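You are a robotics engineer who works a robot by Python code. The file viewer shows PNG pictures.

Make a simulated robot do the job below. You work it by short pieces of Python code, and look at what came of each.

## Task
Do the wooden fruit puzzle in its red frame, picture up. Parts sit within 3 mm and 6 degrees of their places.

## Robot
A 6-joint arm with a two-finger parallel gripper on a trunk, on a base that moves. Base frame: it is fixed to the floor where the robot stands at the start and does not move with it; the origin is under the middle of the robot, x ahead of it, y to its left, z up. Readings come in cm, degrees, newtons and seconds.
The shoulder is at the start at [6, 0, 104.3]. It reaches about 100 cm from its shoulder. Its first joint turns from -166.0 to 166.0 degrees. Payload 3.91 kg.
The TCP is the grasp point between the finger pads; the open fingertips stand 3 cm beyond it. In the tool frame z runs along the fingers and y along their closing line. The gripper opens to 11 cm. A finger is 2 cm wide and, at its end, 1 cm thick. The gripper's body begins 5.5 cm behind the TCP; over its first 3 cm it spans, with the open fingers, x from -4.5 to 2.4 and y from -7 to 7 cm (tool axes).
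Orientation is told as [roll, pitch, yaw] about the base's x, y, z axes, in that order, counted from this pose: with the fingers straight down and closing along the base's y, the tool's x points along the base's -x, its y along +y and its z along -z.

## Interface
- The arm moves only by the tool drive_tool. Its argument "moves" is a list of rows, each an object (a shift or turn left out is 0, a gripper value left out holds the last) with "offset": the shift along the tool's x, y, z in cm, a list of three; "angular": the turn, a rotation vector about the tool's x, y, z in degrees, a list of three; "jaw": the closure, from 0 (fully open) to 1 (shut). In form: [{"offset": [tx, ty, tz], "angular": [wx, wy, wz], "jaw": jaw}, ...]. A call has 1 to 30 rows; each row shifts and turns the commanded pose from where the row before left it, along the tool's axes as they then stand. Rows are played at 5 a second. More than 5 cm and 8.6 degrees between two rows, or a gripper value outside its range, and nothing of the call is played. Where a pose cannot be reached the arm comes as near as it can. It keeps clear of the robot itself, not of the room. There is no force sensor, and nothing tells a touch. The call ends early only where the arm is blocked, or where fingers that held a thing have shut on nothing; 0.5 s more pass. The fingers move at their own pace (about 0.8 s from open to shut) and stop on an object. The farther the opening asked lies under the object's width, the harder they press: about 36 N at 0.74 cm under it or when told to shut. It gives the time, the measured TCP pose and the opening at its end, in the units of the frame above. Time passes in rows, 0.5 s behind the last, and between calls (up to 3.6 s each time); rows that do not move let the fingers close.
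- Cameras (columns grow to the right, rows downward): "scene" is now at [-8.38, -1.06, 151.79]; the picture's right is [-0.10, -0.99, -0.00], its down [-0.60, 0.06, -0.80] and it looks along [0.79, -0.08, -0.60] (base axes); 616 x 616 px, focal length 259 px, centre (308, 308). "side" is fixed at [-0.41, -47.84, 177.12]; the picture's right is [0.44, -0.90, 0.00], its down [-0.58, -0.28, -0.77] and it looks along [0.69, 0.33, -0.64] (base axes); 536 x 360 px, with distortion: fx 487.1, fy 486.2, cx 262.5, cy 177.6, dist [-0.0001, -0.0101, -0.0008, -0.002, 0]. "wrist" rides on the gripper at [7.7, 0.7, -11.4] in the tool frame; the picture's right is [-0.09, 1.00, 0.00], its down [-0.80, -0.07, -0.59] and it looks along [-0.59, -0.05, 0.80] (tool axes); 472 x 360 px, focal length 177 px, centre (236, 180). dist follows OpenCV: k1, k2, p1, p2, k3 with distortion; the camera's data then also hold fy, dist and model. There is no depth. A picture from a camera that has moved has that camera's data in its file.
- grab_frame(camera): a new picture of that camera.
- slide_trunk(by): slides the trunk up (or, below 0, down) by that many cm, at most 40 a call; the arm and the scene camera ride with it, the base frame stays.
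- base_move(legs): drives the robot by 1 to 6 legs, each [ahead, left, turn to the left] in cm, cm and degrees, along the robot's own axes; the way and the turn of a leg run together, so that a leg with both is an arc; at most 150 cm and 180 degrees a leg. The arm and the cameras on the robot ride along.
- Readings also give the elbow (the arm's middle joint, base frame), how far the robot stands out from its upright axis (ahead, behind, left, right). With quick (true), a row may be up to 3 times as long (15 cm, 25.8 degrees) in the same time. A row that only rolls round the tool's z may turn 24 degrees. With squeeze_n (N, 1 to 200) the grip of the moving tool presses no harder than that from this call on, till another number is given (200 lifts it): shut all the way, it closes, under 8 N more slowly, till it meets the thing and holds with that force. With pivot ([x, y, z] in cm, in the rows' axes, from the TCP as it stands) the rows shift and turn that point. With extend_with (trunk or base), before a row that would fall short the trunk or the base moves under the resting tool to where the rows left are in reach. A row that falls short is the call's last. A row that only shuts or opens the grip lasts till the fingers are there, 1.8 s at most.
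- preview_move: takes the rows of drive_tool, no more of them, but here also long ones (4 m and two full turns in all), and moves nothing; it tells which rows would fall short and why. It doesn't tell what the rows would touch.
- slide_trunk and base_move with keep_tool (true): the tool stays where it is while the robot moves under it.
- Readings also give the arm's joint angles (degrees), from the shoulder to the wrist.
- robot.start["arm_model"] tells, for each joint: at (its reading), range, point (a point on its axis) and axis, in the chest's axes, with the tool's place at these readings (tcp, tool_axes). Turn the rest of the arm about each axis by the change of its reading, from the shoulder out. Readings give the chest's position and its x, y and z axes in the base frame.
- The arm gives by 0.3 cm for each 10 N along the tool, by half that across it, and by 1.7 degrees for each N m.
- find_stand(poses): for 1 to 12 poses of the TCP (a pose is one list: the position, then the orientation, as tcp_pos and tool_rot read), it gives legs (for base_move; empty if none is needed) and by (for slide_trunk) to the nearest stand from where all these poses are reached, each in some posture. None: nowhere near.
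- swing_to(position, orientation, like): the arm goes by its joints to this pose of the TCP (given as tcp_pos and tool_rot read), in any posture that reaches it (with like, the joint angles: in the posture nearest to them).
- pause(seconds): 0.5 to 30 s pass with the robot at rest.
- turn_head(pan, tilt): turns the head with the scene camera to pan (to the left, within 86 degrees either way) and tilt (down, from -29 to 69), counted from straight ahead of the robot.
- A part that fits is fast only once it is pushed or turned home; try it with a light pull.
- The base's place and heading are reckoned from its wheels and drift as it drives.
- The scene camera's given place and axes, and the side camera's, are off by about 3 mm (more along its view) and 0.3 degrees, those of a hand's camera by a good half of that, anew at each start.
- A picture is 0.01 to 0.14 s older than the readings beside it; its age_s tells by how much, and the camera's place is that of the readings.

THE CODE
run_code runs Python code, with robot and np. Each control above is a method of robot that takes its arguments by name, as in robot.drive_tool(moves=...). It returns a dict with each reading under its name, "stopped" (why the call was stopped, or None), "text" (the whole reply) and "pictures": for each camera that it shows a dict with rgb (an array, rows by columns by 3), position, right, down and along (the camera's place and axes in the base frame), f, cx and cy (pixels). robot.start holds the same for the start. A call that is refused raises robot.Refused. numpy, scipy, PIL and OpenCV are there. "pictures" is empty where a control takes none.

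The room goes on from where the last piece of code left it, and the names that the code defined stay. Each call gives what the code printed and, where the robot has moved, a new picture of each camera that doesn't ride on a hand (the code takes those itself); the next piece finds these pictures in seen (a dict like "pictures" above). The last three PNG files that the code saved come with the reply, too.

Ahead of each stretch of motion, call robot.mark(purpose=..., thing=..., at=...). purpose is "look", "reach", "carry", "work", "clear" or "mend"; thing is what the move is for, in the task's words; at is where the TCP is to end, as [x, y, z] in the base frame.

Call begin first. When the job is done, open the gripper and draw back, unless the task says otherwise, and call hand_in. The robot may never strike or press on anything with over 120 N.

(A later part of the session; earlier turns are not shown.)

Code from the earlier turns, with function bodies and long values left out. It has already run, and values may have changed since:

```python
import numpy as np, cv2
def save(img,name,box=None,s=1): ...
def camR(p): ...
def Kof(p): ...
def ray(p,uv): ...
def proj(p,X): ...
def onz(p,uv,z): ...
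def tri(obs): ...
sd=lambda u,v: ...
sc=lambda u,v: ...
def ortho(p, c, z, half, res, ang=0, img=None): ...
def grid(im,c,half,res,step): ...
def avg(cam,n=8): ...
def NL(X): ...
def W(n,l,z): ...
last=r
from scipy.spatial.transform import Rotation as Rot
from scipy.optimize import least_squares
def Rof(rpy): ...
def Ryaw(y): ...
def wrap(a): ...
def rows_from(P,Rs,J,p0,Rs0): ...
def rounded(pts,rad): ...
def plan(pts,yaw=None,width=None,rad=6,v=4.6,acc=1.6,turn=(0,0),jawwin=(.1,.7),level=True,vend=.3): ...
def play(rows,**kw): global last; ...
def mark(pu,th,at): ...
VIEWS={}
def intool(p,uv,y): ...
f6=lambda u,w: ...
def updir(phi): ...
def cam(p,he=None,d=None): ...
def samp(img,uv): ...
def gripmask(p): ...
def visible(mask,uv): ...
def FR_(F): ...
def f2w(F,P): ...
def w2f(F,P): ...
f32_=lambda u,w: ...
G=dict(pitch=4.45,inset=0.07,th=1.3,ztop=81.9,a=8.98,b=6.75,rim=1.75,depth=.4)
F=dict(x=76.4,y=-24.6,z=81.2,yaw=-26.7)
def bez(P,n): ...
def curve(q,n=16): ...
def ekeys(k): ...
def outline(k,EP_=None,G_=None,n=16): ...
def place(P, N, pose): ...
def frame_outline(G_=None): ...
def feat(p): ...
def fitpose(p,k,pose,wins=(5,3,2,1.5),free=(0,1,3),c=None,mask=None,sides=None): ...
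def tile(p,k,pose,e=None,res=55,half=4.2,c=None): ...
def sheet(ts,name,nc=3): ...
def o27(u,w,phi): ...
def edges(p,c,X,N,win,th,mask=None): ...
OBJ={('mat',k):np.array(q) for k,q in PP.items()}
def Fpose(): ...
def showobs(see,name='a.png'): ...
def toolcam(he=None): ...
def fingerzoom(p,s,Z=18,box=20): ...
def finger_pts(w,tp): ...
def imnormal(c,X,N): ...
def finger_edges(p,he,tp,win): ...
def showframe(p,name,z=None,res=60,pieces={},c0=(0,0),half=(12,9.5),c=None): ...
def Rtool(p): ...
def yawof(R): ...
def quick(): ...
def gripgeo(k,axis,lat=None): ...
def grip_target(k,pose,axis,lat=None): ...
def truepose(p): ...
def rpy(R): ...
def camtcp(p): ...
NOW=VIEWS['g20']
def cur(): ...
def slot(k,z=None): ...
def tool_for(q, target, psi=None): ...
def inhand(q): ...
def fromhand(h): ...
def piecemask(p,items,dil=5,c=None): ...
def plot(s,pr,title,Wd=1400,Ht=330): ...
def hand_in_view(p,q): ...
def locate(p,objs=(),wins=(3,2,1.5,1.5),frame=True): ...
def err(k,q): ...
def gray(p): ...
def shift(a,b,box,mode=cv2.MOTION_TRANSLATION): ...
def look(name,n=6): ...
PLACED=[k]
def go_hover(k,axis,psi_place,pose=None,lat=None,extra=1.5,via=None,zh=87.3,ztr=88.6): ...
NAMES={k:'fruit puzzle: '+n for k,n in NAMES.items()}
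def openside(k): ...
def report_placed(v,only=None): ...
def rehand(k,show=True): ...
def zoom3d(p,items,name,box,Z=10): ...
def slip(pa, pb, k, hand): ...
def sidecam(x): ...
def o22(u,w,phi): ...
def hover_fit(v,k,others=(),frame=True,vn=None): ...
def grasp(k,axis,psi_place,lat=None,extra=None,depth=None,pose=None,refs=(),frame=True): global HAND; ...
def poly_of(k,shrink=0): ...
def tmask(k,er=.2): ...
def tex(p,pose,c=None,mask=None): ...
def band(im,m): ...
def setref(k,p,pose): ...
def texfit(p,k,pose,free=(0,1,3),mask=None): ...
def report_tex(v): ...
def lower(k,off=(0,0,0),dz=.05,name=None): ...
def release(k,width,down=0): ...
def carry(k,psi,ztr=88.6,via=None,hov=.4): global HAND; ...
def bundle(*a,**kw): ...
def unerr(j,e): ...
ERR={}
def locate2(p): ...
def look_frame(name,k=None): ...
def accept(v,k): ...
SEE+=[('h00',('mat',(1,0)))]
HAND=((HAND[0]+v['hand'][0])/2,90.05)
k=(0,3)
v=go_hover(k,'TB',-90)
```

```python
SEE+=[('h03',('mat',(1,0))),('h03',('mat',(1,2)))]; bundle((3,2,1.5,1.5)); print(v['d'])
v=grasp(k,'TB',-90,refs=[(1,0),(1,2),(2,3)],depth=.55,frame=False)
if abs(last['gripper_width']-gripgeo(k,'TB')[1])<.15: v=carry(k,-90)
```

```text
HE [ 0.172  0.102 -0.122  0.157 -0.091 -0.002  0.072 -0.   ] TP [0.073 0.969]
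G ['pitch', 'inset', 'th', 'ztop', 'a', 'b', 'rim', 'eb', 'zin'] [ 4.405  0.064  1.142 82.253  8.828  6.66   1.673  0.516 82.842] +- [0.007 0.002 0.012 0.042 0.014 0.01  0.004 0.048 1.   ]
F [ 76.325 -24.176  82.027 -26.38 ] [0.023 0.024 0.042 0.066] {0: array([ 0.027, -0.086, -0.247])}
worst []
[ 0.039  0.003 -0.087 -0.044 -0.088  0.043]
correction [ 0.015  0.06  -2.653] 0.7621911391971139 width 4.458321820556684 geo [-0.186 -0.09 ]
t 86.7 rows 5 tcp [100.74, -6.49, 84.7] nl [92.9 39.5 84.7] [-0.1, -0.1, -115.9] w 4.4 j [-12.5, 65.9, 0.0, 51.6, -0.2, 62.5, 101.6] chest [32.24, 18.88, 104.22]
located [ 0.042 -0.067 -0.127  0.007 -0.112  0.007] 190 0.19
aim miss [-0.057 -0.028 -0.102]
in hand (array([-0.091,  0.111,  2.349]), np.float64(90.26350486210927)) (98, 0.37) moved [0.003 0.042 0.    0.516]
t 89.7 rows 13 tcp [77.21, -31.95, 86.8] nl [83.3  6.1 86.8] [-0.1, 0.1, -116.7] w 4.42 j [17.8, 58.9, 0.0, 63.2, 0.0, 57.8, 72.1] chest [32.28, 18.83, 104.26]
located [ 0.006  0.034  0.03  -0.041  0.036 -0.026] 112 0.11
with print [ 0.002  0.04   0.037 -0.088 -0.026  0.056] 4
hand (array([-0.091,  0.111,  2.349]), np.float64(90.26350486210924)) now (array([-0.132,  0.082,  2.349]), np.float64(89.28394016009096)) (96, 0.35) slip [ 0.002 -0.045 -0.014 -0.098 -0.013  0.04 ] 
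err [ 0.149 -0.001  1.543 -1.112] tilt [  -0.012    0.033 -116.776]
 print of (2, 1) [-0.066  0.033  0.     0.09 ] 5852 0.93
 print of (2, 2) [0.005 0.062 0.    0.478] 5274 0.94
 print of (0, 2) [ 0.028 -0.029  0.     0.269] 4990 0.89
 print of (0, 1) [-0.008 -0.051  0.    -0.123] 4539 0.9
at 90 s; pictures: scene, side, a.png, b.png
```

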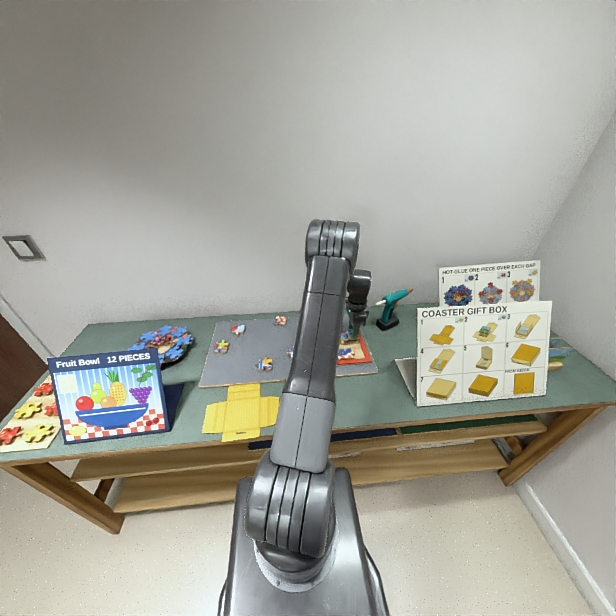

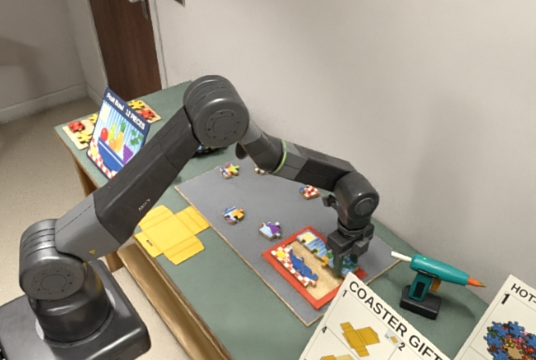

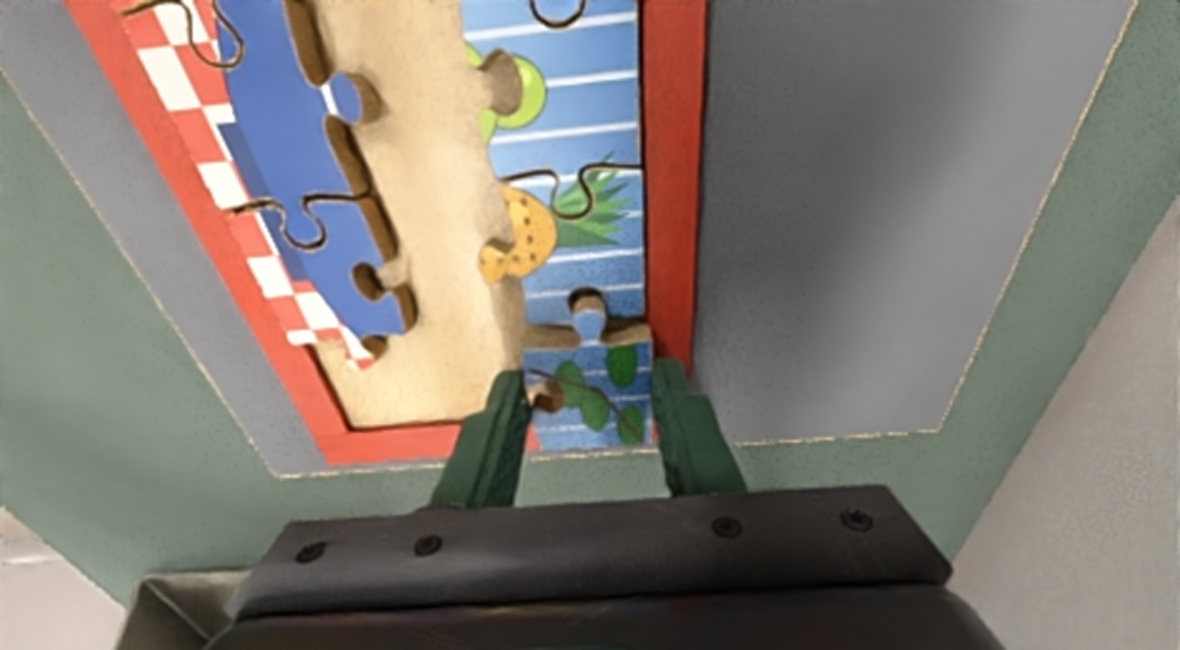

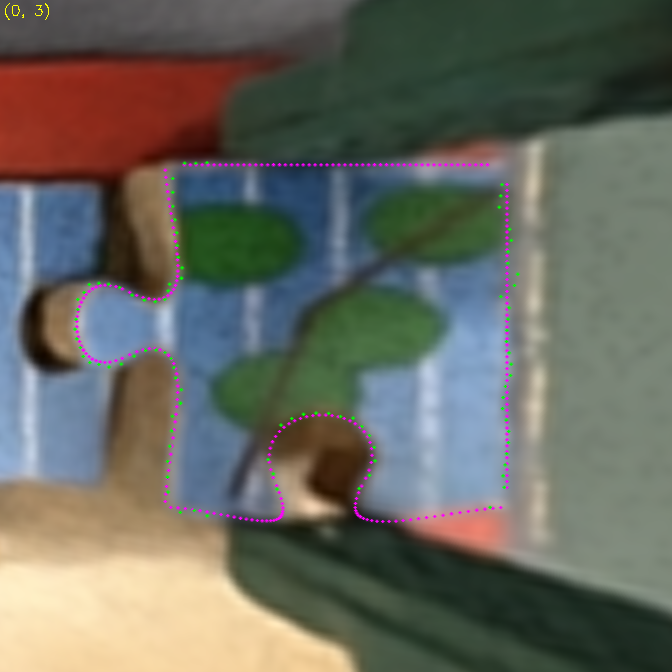

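```python
def stripes(p,pose,spec):
    c=cam(p,d=p.get('d')); out=[]
    for i,y0,y1 in spec:
        xs=i*1.1+.06+np.arange(-.35,.351,.01); ys=np.arange(y0,y1,.03); P=np.array([(x,y) for y in ys for x in xs])
        pr=samp(p['f32'][...,0].copy(),proj(c,place(P,P,pose)[0]).reshape(len(ys),len(xs),2)).mean(0)
        s=least_squares(lambda t:t[0]+t[1]*(xs-xs.mean())+t[2]*np.exp(-.5*((xs-t[3])/t[4])**2)-pr,[pr.min(),0,np.ptp(pr),xs[pr.argmax()],.08]); out.append(s.x[3]-i*1.1)
    return np.array(out)
HAND=(np.array([-.12,.095,HAND[0][2]]),90.)
q=fromhand(HAND); sp=[(-2,-.05,.35),(-1,1.75,2.),(-1,0,.5),(0,.75,1.9),(1,-1.9,-.6)]
print('held own',stripes(v,q,sp)); s0=slot(k,q[2]); print('held in slot coords',stripes(v,s0,sp))
print('(0,2)',stripes(v,slot((0,2)),[(0,-.3,1.9),(1,1.1,1.9),(1,-1.7,-.8)]),'(0,1)',stripes(v,slot((0,1)),[(-1,1,1.9),(0,0,1.9),(1,-1.5,1.9)]))
print(err(k,q))
```

```text
held own [0.082 0.074 0.074 0.074 0.07 ]
held in slot coords [0.22  0.22  0.213 0.218 0.204]
(0,2) [0.072 0.077 0.07 ] (0,1) [0.054 0.056 0.052]
[ 0.137  0.011  1.543 -0.396]
at 90 s; pictures: none, as the robot has not moved
```

```python
print(truepose(VIEWS['r20'])[0])
v=lower(k,(-.02,-.005,0),dz=.11)
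```

```text
[ 75.946 -16.566  85.137]
move [ 0.054  0.148 -1.433] 0.395764089967912 tips above rim 0.27490839261065503 above tops -0.5413604411629791
t 91.7 rows 9 tcp [77.23, -31.76, 85.32] nl [83.3  6.3 85.3] [-0.1, 0.2, -116.1] w 4.42 j [17.6, 60.0, 0.0, 63.6, 0.1, 56.4, 71.8] chest [32.29, 18.83, 104.25]
located [ 0.124  0.023  0.017 -0.045  0.013 -0.078] 123 0.12
with print [ 0.118  0.022  0.024 -0.067 -0.045 -0.043] 4
aim miss [-0.124 -0.017  0.08 ] slip px [ 0.023 -0.021 -0.03   0.029  0.048  0.016] err [-0.145 -0.024  0.19   0.122]
 print of (2, 1) [-0.059  0.03   0.     0.166] 5851 0.93
 print of (2, 2) [0.014 0.059 0.    0.467] 5274 0.94
 print of (0, 2) [-0.05  -0.02   0.     0.397] 4178 0.9
 print of (0, 1) [-0.007 -0.06   0.    -0.026] 4599 0.91
at 92 s; pictures: scene, side, a.png, b.png
```

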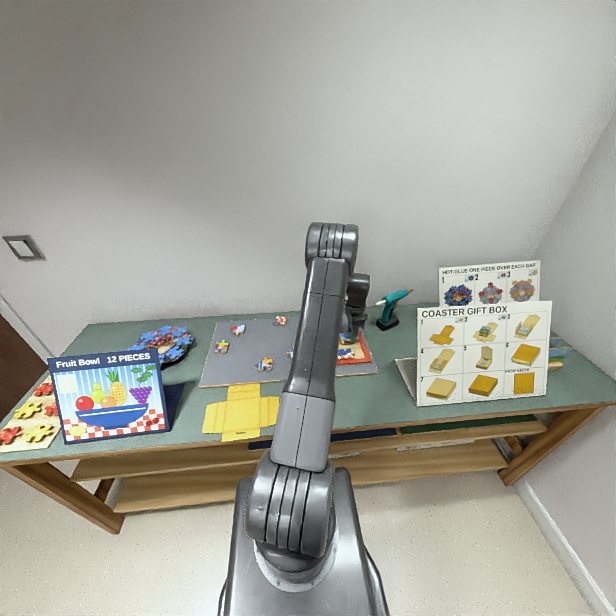

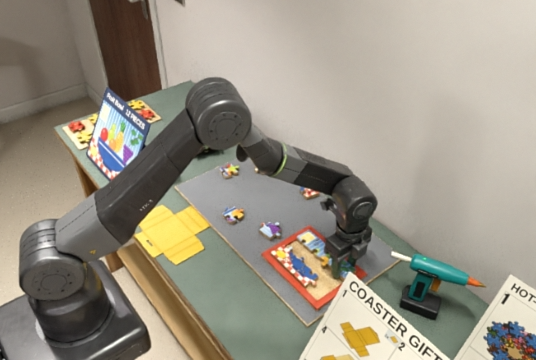

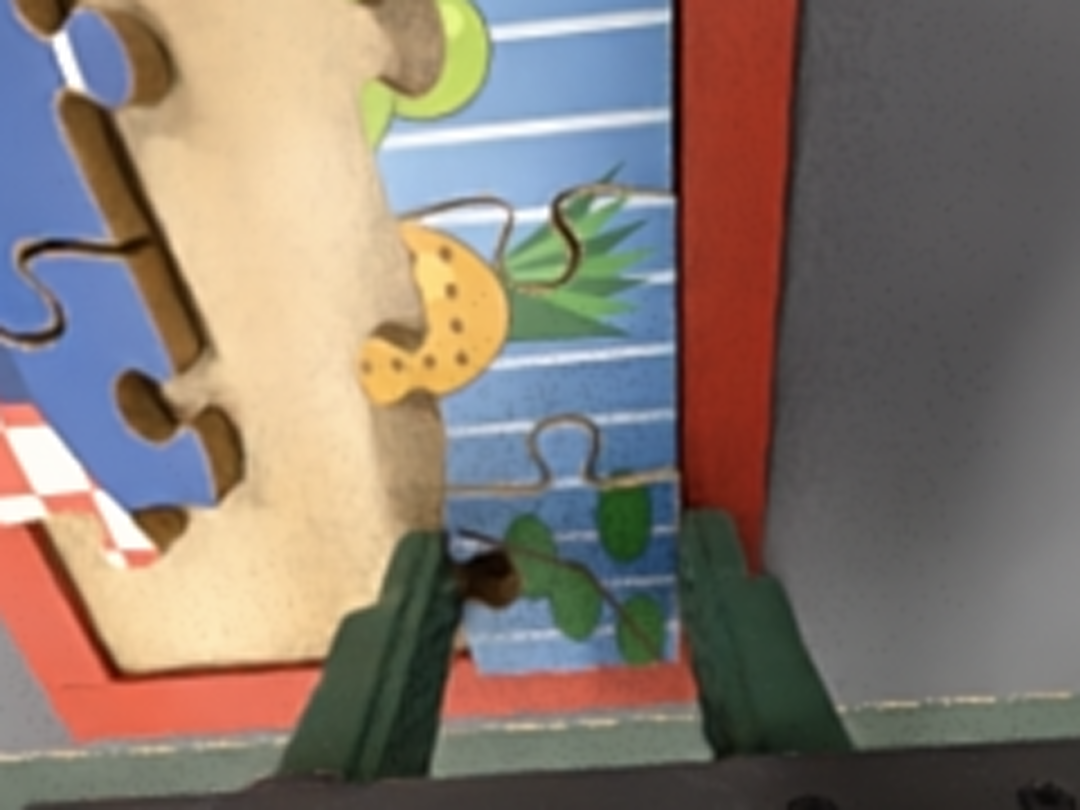

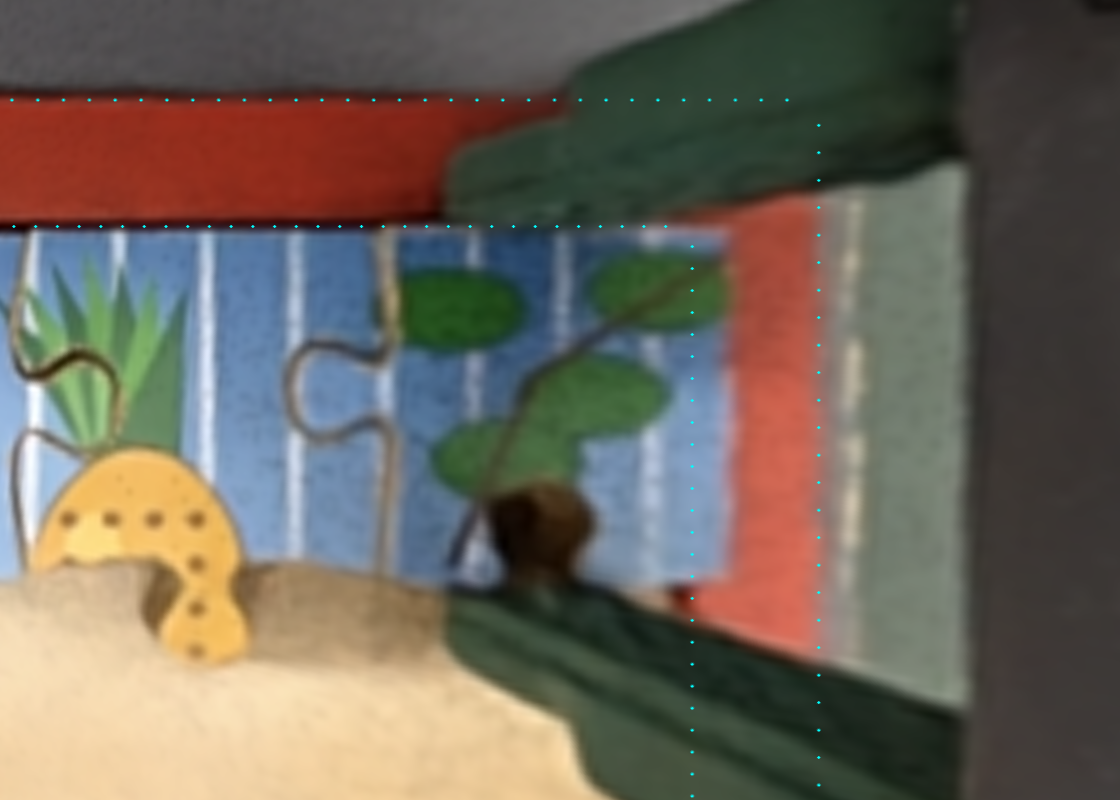

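```python
def release(k,width,down=0,nudge=(0,0)):
    pv=NOW; q=fromhand(HAND)
    rows=[{'jaw':1-width/11}]
    if down>.03 or np.hypot(*nudge)>.02:
        o=cur()[1].T@(FR_(F)@np.array([nudge[0],nudge[1],-down])); rows=[{'offset':[float(x) for x in o]}]+rows
    else: mark('clear',NAMES[k],cur()[0]+[0,0,3])
    play(rows)
    q[2]=G['zin']; OBJ[('in',k)]=q; PLACED.append(k)
    v=look_frame('r%d%d'%k); print('settle px',slip(pv,v,k,HAND),'hand moved',FR_(F).T@(cur()[0]-truepose(pv)[0]),'hand err',err(k,fromhand(HAND)))
    v['tex']=report_tex(v)
    save(v['rgb'],'a.png',(0,0,472,260),2.5)
    showframe(v,'b.png',z=G['zin'],res=70,c0=w2f(F,slot(k)[:3])[:2]*.6,half=(9,7)); return v
v=release(k,5.9,.06,(.07,0)); accept(v,k)
```

```text
t 92.6 rows 2 tcp [77.22, -31.88, 85.41] nl [83.3  6.2 85.4] [-0.2, 0.3, -116.1] w 5.92 j [17.7, 60.1, 0.0, 63.4, 0.1, 56.6, 71.7] chest [32.28, 18.83, 104.25]
located [ 0.096  0.008 -0.064 -0.024 -0.03  -0.02 ] 123 0.13
with print [ 0.091  0.006 -0.059 -0.05  -0.077  0.013] 4
settle px [ 0.004 -1.02  -0.495  0.043 -0.055 -0.336] hand moved [ 0.158 -0.025  0.032] hand err [ 0.013 -0.048  0.222  0.173]
 print of (2, 1) [-0.057  0.029  0.     0.1  ] 5770 0.93
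 print of (2, 2) [0.013 0.058 0.    0.52 ] 5274 0.94
 print of (0, 2) [-0.064 -0.02   0.     0.401] 5339 0.91
 print of (0, 1) [-0.017 -0.06   0.     0.075] 4446 0.9
laid (0, 3) [ 0.028 -0.046  0.     0.263] 0.96
at 93 s; pictures: scene, side, a.png, b.png
```

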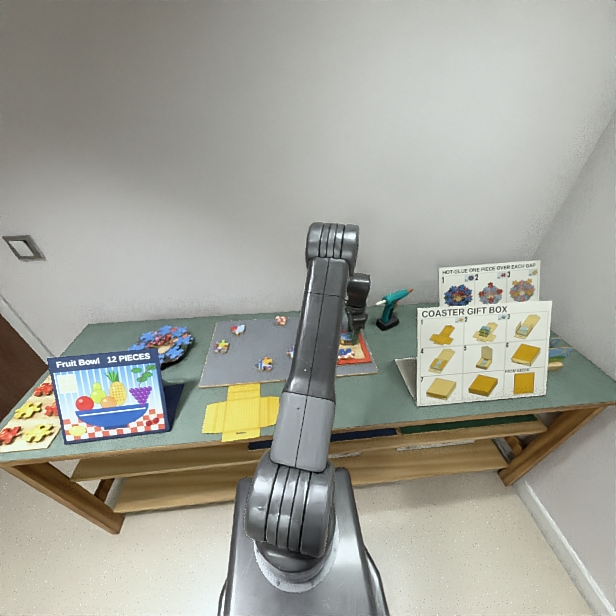

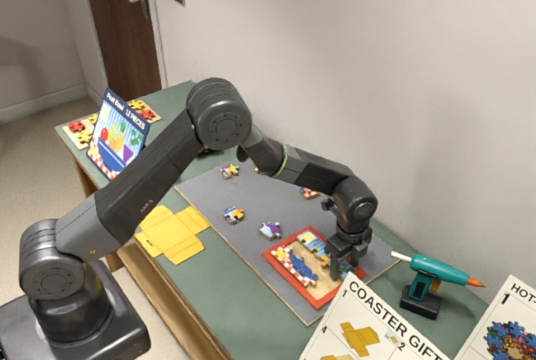

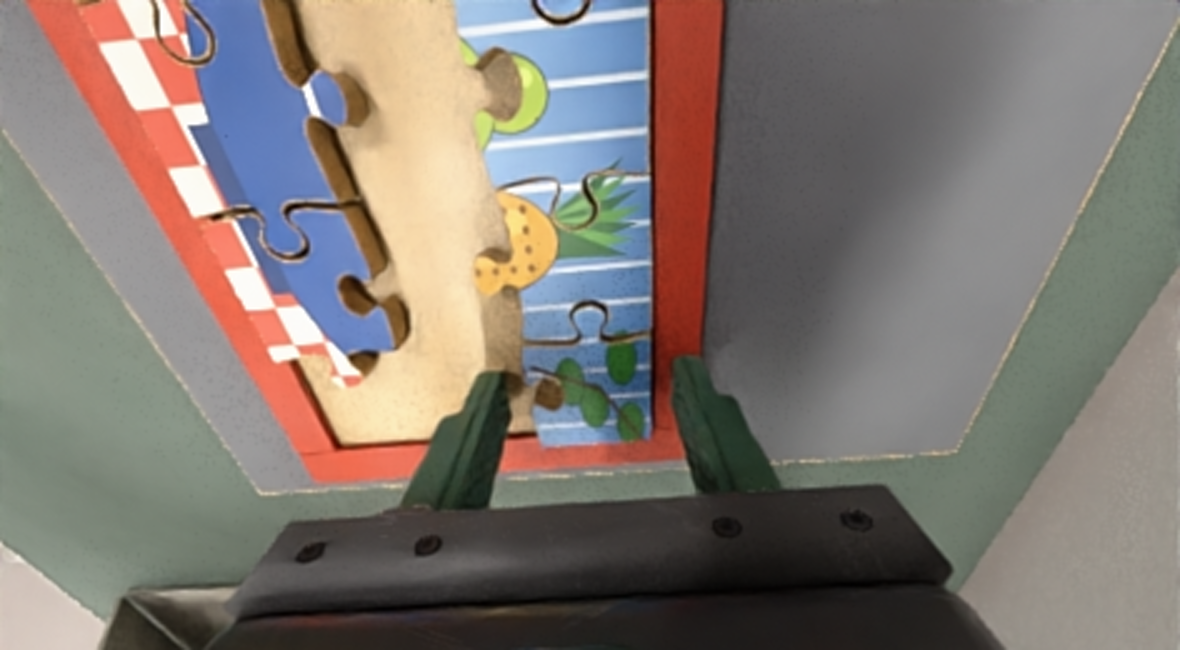

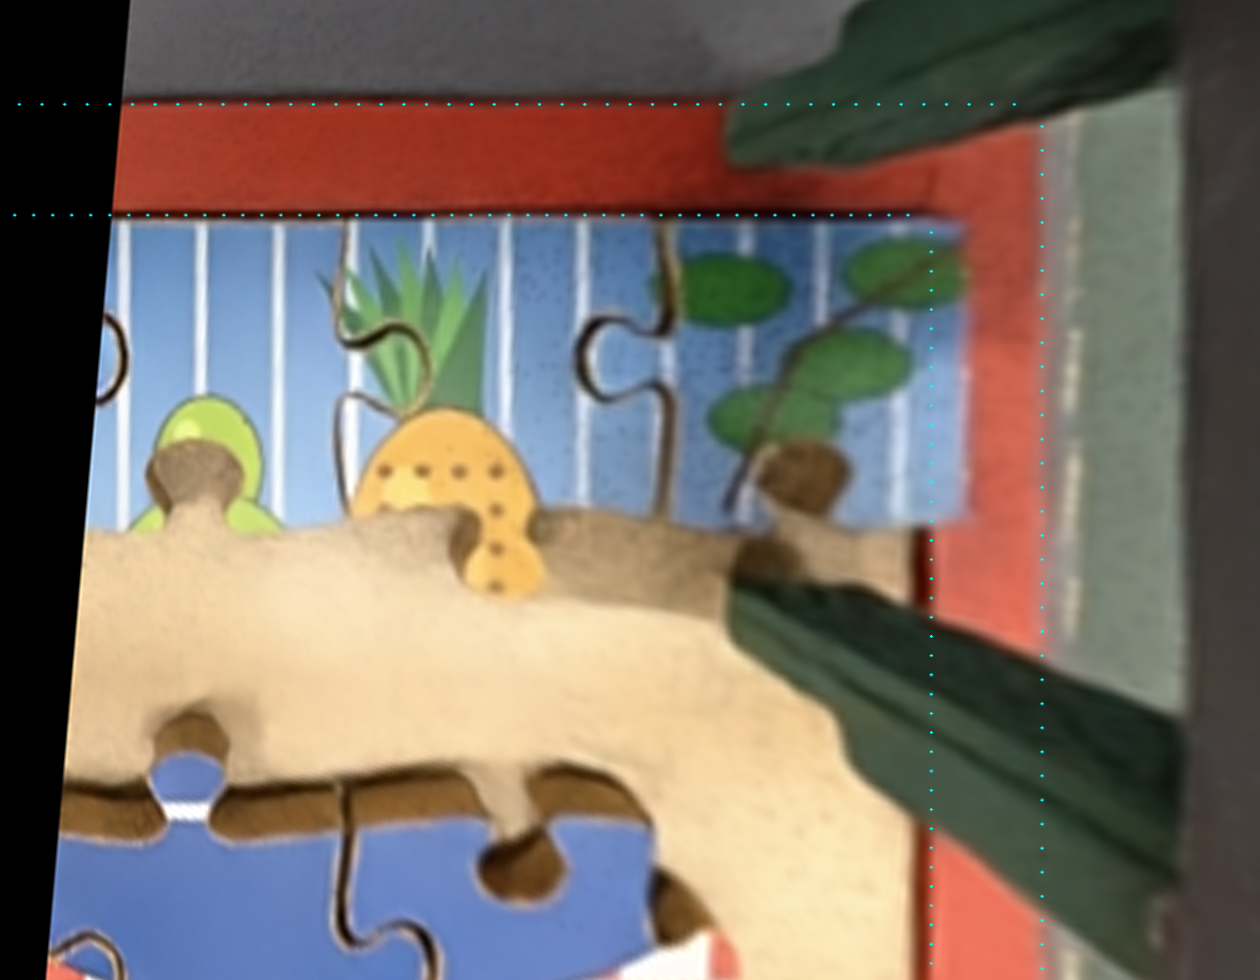

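```python
def update(v,js=None,w=.6):
    for j,q in v['tex'].items():
        if j in ERR and (js is None or j in js):
            e=err(j,q); big=np.hypot(*(e-ERR[j])[:2])>.06
            ERR[j]=e if big else (1-w)*ERR[j]+w*e; OBJ[('in',j)]=unerr(j,ERR[j])
update(v,w=.5)
k=(2,3)
v=go_hover(k,'TB',-90)
hover_fit(v,k,[(1,0)],frame=False)
```

```text
t 96.2 rows 13 tcp [101.33, -13.13, 87.18] nl [96.4 33.8 87.2] [-0.4, -0.2, -38.4] w 5.92 j [-7.5, 67.6, 0.0, 43.3, -0.4, 68.9, 19.3] chest [32.21, 18.92, 104.25]
(2, 3) [ 0.001 -0.035  0.    -1.121] (148, 0.41)
(1, 0) [0.046 0.083 0.    0.016] (94, 0.35)
HE [ 0.171  0.096 -0.121  0.145 -0.09  -0.016  0.071 -0.   ] TP [0.072 0.969]
G ['pitch', 'inset', 'th', 'ztop', 'a', 'b', 'rim', 'eb', 'zin'] [ 4.404  0.063  1.145 82.254  8.827  6.659  1.673  0.519 82.843] +- [0.007 0.002 0.011 0.042 0.014 0.01  0.004 0.047 1.   ]
F [ 76.328 -24.173  82.027 -26.37 ] [0.023 0.024 0.041 0.066] {0: array([ 0.026, -0.088, -0.244])}
worst [('h03', ('mat', (2, 3)), 0, 58, 0.35)]
d [-0.01  -0.046 -0.037 -0.014 -0.015  0.035]
at 96 s; pictures: scene, side, a.png, b.png
```

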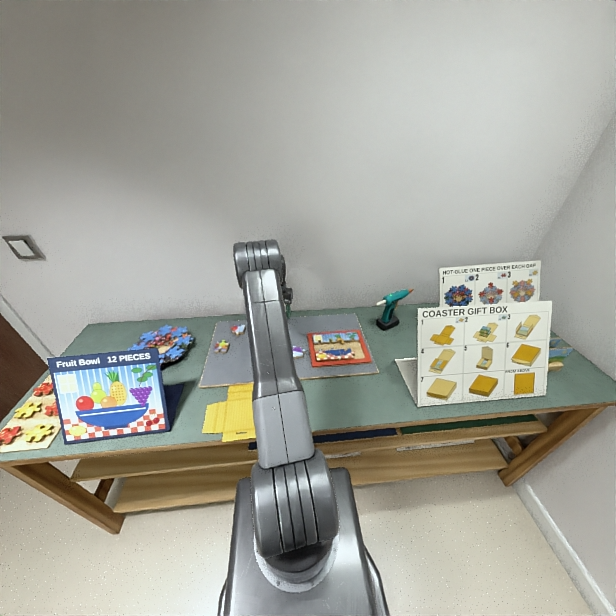

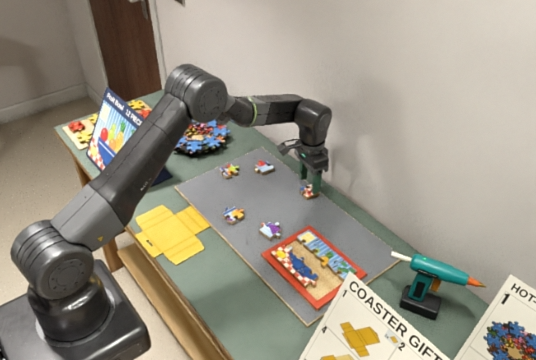

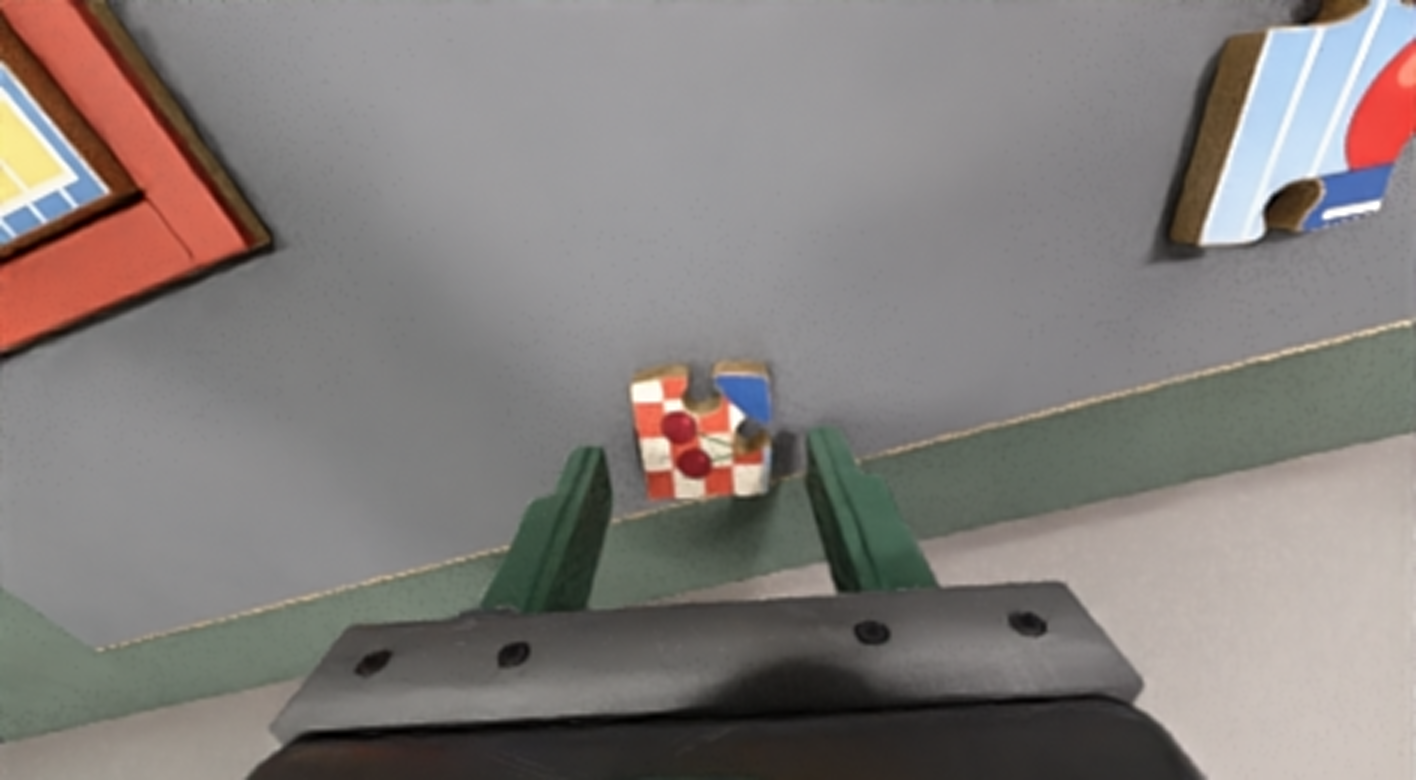

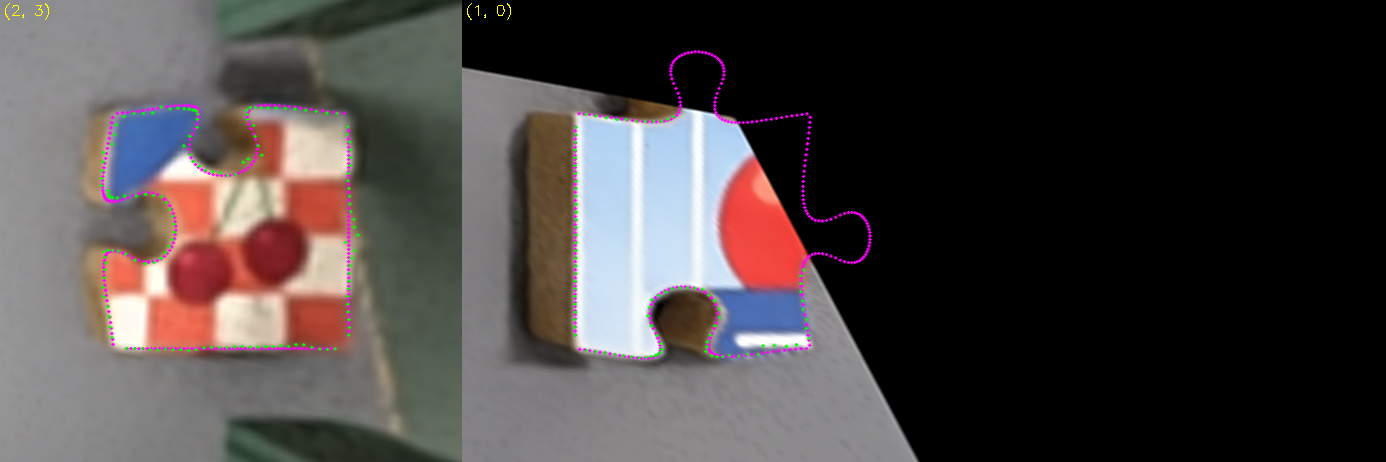

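```python
SEE+=[('h23','F')]; SEE.remove(('h03',('mat',(2,3)))); bundle((3,2,1.5,1.5)); print(v['d'])
v=grasp(k,'TB',-90,refs=[(1,0)],depth=.5,frame=True)
if abs(last['gripper_width']-gripgeo(k,'TB')[1])<.15: v=carry(k,-90)
```

```text
HE [ 0.17   0.098 -0.121  0.149 -0.086 -0.016  0.06  -0.   ] TP [0.072 0.969]
G ['pitch', 'inset', 'th', 'ztop', 'a', 'b', 'rim', 'eb', 'zin'] [ 4.404  0.064  1.146 82.252  8.828  6.66   1.673  0.53  82.844] +- [0.007 0.002 0.011 0.042 0.014 0.009 0.004 0.047 1.   ]
F [ 76.328 -24.175  82.025 -26.37 ] [0.023 0.024 0.041 0.065] {0: array([ 0.027, -0.087, -0.239])}
worst []
[-0.025 -0.053 -0.022 -0.017 -0.025  0.017]
correction [-0.036 -0.085 -2.366] -1.0163448035864064 width 4.423576033513115 geo [-0.142  0.074]
t 99.1 rows 5 tcp [101.25, -13.27, 84.88] nl [96.4 33.6 84.9] [-0.1, -0.2, -39.6] w 4.42 j [-7.3, 69.5, 0.0, 43.3, -0.1, 66.8, 20.2] chest [32.2, 18.93, 104.25]
located [-0.008 -0.073 -0.086 -0.014 -0.056  0.029] 85 0.15
aim miss [ 0.041 -0.074  0.025]
in hand (array([-0.059, -0.101,  2.525]), np.float64(88.94154367671682)) (102, 0.36) moved [-0.027 -0.05   0.    -1.237]
t 102.8 rows 13 tcp [69.41, -27.98, 87.11] nl [74.6  6.2 87.1] [-0.1, -0.1, -115.4] w 4.42 j [20.4, 51.1, 0.0, 79.9, -0.2, 48.9, 68.1] chest [32.12, 18.94, 104.31]
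located [ 0.022 -0.02   0.062 -0.061 -0.009  0.033] 87 0.1
with print [ 0.034  0.02   0.071 -0.114 -0.01   0.031] 5
hand (array([-0.059, -0.101,  2.525]), np.float64(88.94154367671683)) now (array([-0.066, -0.077,  2.525]), np.float64(89.19736201675288)) (102, 0.39) slip [ 0.024 -0.053 -0.082  0.238  0.026  0.156] 
err [-0.063 -0.025  1.829  0.392] tilt [  -0.042   -0.046 -115.175]
 print of (2, 1) [-0.055  0.036  0.     0.045] 5364 0.94
 print of (2, 2) [0.019 0.056 0.    0.454] 5044 0.94
 print of (0, 2) [-0.067 -0.014  0.     0.405] 5339 0.89
 print of (0, 1) [-0.019 -0.06   0.     0.   ] 4126 0.9
 print of (0, 3) [ 0.024 -0.059  0.     0.262] 5675 0.95
at 103 s; pictures: scene, side, a.png, b.png
```

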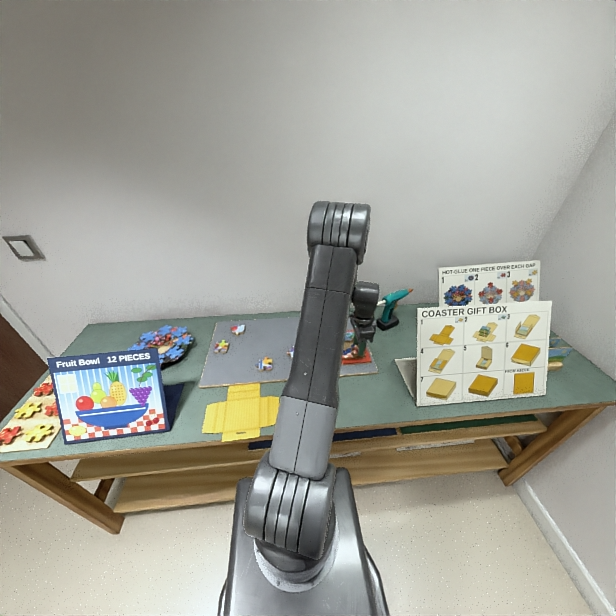

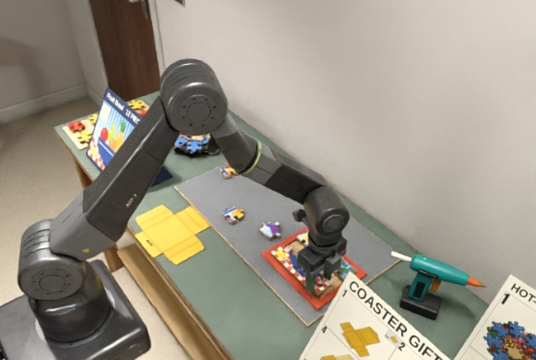

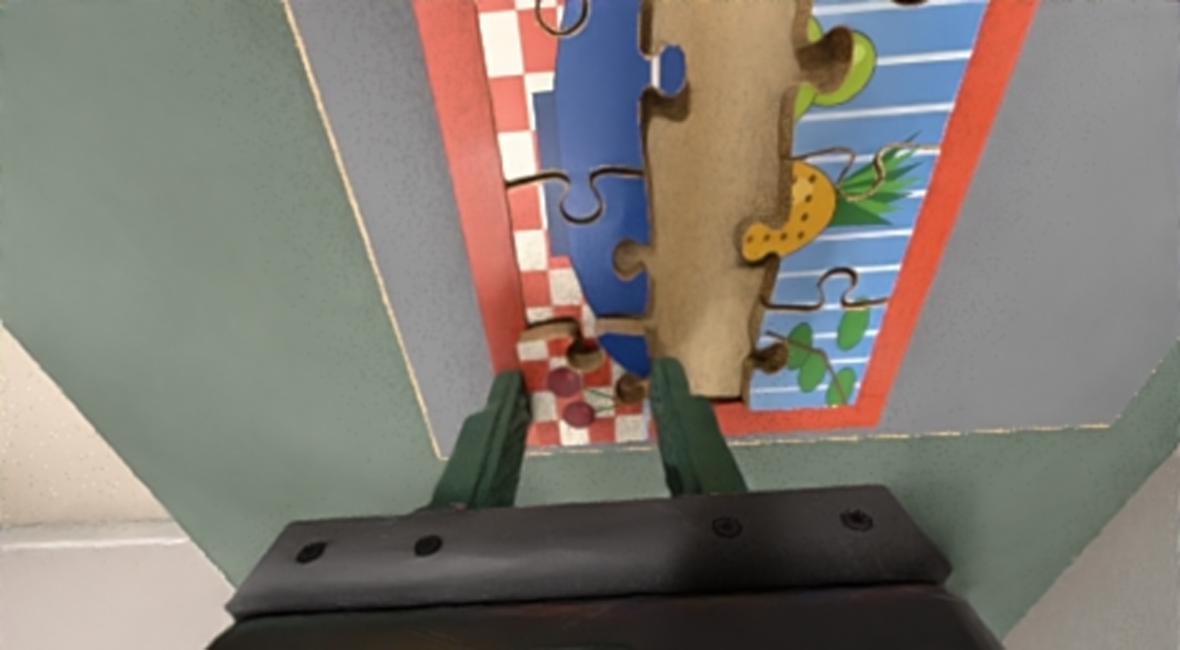

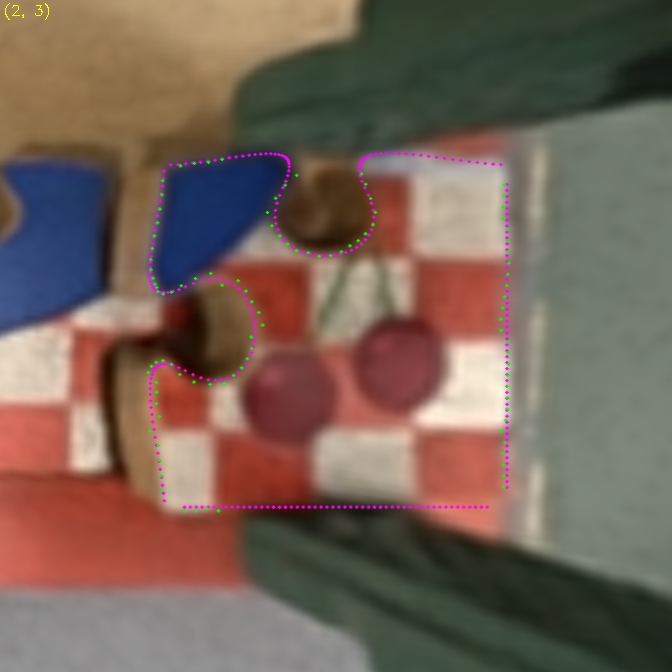

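```python
def align(k,off=(0,0,0),down=.1,name=None):
    tg=slot(k); tg[:3]+=FR_(F)@np.array([off[0],off[1],0]); tg[3]+=off[2]
    T,Y=tool_for(fromhand(HAND),tg); p0,R,y0=cur(); print('move',FR_(F).T@(T-p0),Y-y0)
    Rn=Rot.from_euler('z',Y-y0,degrees=True).as_matrix()@R; dn=[down*.6,down,down]
    play(rows_from([np.r_[T[:2],p0[2]-d] for d in dn],[Rn]*3,[None]*3,p0,R))
    v=look_frame(name or 'a%d%d'%k,k); print('err',err(k,fromhand(HAND))); v['tex']=report_tex(v); return v
HAND=(np.array([-.062,-.09,HAND[0][2]]),90.1)
v=align(k,(-.02,.01,0),.12)
```

```text
move [ 0.049  0.049 -1.829] -1.2941560429205765
t 103.5 rows 3 tcp [69.6, -28.08, 87.0] nl [74.8  6.2 87. ] [-0.2, 0.0, -116.4] w 4.42 j [20.4, 51.4, 0.0, 79.7, -0.1, 49.0, 69.1] chest [32.12, 18.94, 104.31]
located [ 0.028 -0.044  0.015 -0.052 -0.     0.002] 86 0.1
with print [ 0.024 -0.046  0.011 -0.056 -0.031  0.034] 5
err [-0.04   0.062  1.668  0.255]
 print of (2, 1) [-0.061  0.037  0.     0.113] 5335 0.93
 print of (2, 2) [0.019 0.058 0.    0.469] 5034 0.94
 print of (0, 2) [-0.07  -0.013  0.     0.355] 5339 0.9
 print of (0, 1) [-0.02  -0.065  0.    -0.032] 3879 0.91
 print of (0, 3) [ 0.028 -0.052  0.     0.185] 5675 0.95
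at 104 s; pictures: scene, side
```

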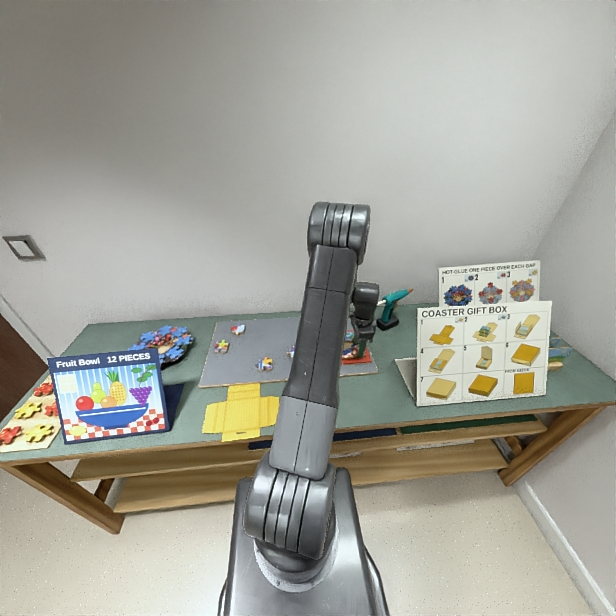

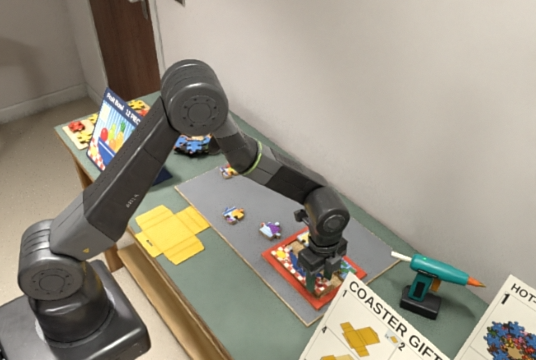

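```python
v=lower(k,(-.025,.035,.2),dz=.07)
```

```text
move [-0.031 -0.002 -1.598] -0.05528526540140888 tips above rim 0.4110356972022373 above tops -0.4053626152284835
t 105.8 rows 9 tcp [69.58, -28.19, 85.32] nl [74.8  6.1 85.3] [0.0, 0.0, -116.6] w 4.42 j [20.5, 53.0, 0.0, 80.0, 0.0, 47.0, 69.3] chest [32.12, 18.93, 104.31]
located [ 0.    -0.086  0.039 -0.111  0.003  0.038] 98 0.15
with print [ 0.002 -0.093  0.04  -0.106 -0.003  0.112] 5
aim miss [-0.001  0.041 -0.008] slip px [-0.012  0.008 -0.027 -0.039  0.011 -0.084] err [-0.031  0.084  0.062 -0.056]
 print of (2, 1) [-0.054  0.035  0.    -0.076] 5119 0.93
 print of (2, 2) [-0.035  0.056  0.     0.113] 4342 0.93
 print of (0, 2) [-0.065 -0.015  0.     0.345] 5339 0.89
 print of (0, 1) [-0.017 -0.058  0.     0.029] 3449 0.91
 print of (0, 3) [ 0.029 -0.053  0.     0.281] 5675 0.94
at 106 s; pictures: scene, side, a.png, b.png
```

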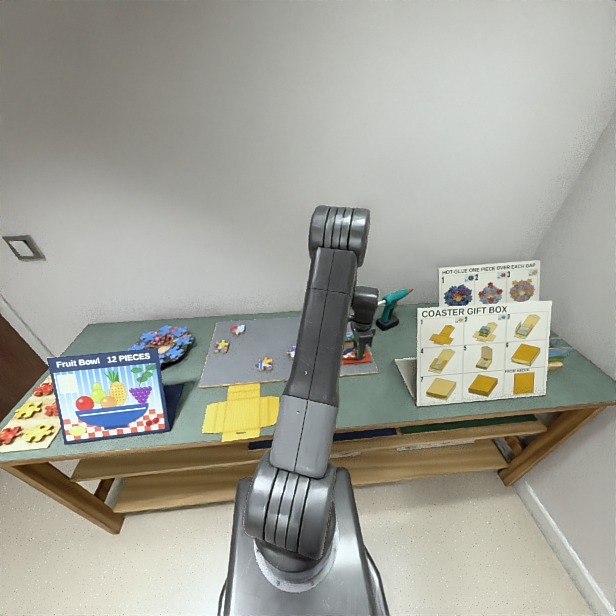

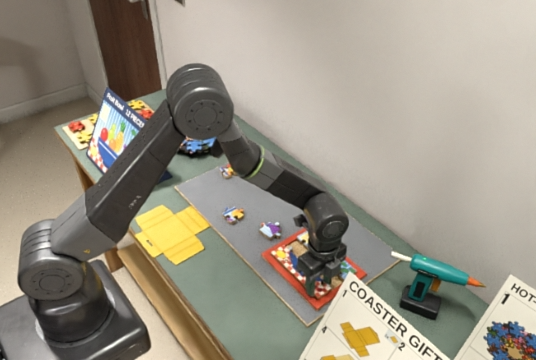

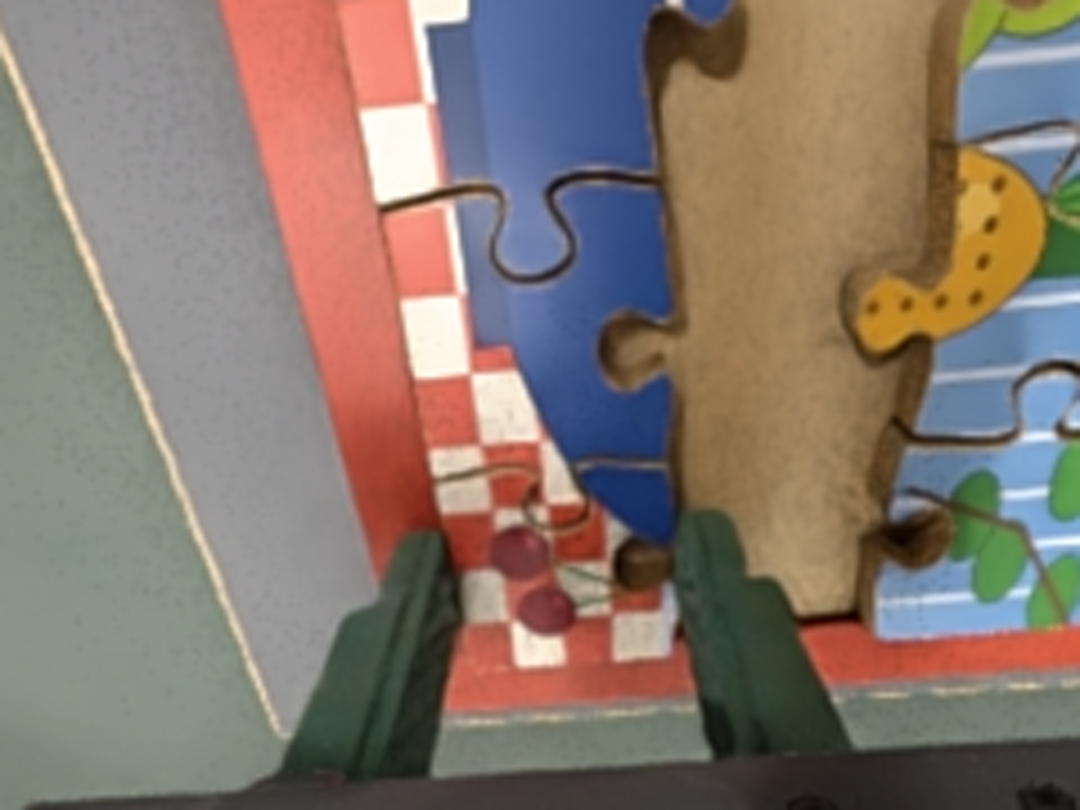

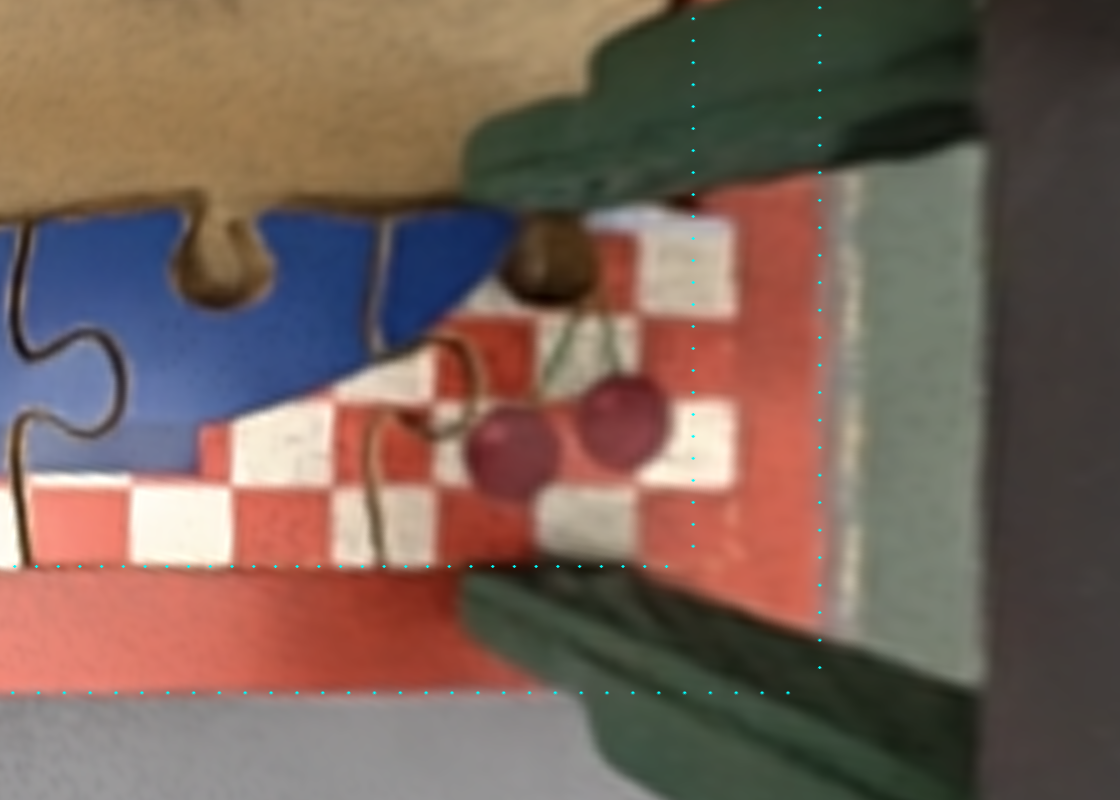

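```python
update(v,[(2,2)],1)
v=release(k,6.9,0,(0.01,-.07)); accept(v,k); update(v,w=.5)
for j in sorted(ERR): print(j,ERR[j])
# room for the fingers in the middle row
def room(k,axis,lat,opening,others):
    c,w=gripgeo(k,axis,lat); a=1 if axis=='TB' else 0; c=c+w2f(F,slot(k)[:3])[:2]; out=[]
    P=np.vstack([w2f(F,place(*outline(j,n=40)[:2],OBJ.get(('in',j),slot(j)))[0])[:,:2] for j in others])
    for s in(-1,1):
        m=c.copy(); m[a]+=s*((w/2+opening/2+1.05)/2); h=np.zeros(2); h[a]=(opening/2+1.05-w/2)/2; h[1-a]=1
        d=np.abs(P-m)-h; out.append(round(float((np.linalg.norm(np.maximum(d,0),axis=1)+np.minimum(d.max(1),0)).min()),2))
    return out
for j in[(1,3),(1,0)]:
    print(j,gripgeo(j,'LR'))
    for lat in(-.5,-.35,-.2,0,.2,.35,.5): print('  ',lat,room(j,'LR',lat,6.1,PLACED))
```

```text
t 106.6 rows 2 tcp [69.55, -28.23, 85.33] nl [74.8  6.  85.3] [0.0, 0.1, -116.6] w 6.91 j [20.5, 53.0, 0.0, 79.9, 0.0, 47.1, 69.2] chest [32.12, 18.94, 104.31]
located [ 0.016 -0.06   0.036 -0.095  0.004  0.077] 101 0.13
with print [ 0.013 -0.063  0.031 -0.109 -0.022  0.121] 5
settle px [-0.    -0.255 -0.143  0.008  0.003 -0.154] hand moved [ 0.019 -0.019 -0.004] hand err [-0.014  0.063  0.058 -0.048]
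 print of (2, 1) [-0.055  0.034  0.    -0.05 ] 5101 0.93
 print of (2, 2) [-0.045  0.057  0.     0.259] 5274 0.94
 print of (0, 2) [-0.066 -0.014  0.     0.353] 5339 0.89
 print of (0, 1) [-0.019 -0.056  0.    -0.011] 3425 0.91
 print of (0, 3) [ 0.028 -0.05   0.     0.2  ] 5420 0.95
laid (2, 3) [-0.007  0.06   0.     0.027] 0.98
(0, 0) [-0.047 -0.058  0.     0.363]
(0, 1) [-0.023 -0.061  0.     0.019]
(0, 2) [-0.065 -0.017  0.     0.377]
(0, 3) [ 0.028 -0.048  0.     0.231]
(2, 0) [-0.011  0.054  0.     0.118]
(2, 1) [-0.055  0.033  0.     0.059]
(2, 2) [-0.04   0.057  0.     0.186]
(2, 3) [-0.007  0.06   0.     0.027]
(1, 3) (array([-0.596, -0.106]), np.float64(5.4686399516322615))
   -0.5 [0.55, 0.7]
   -0.35 [0.41, 0.85]
   -0.2 [0.26, 1.0]
   0 [0.06, 1.2]
   0.2 [-0.14, 1.02]
   0.35 [-0.29, 0.87]
   0.5 [-0.43, 0.72]
(1, 0) (array([ 0.541, -0.12 ]), np.float64(5.357913612304179))
   -0.5 [0.73, -0.36]
   -0.35 [0.87, -0.21]
   -0.2 [1.02, -0.06]
   0 [1.19, 0.14]
   0.2 [0.99, 0.34]
   0.35 [0.84, 0.49]
   0.5 [0.69, 0.52]
at 107 s; pictures: scene, side, a.png, b.png
```

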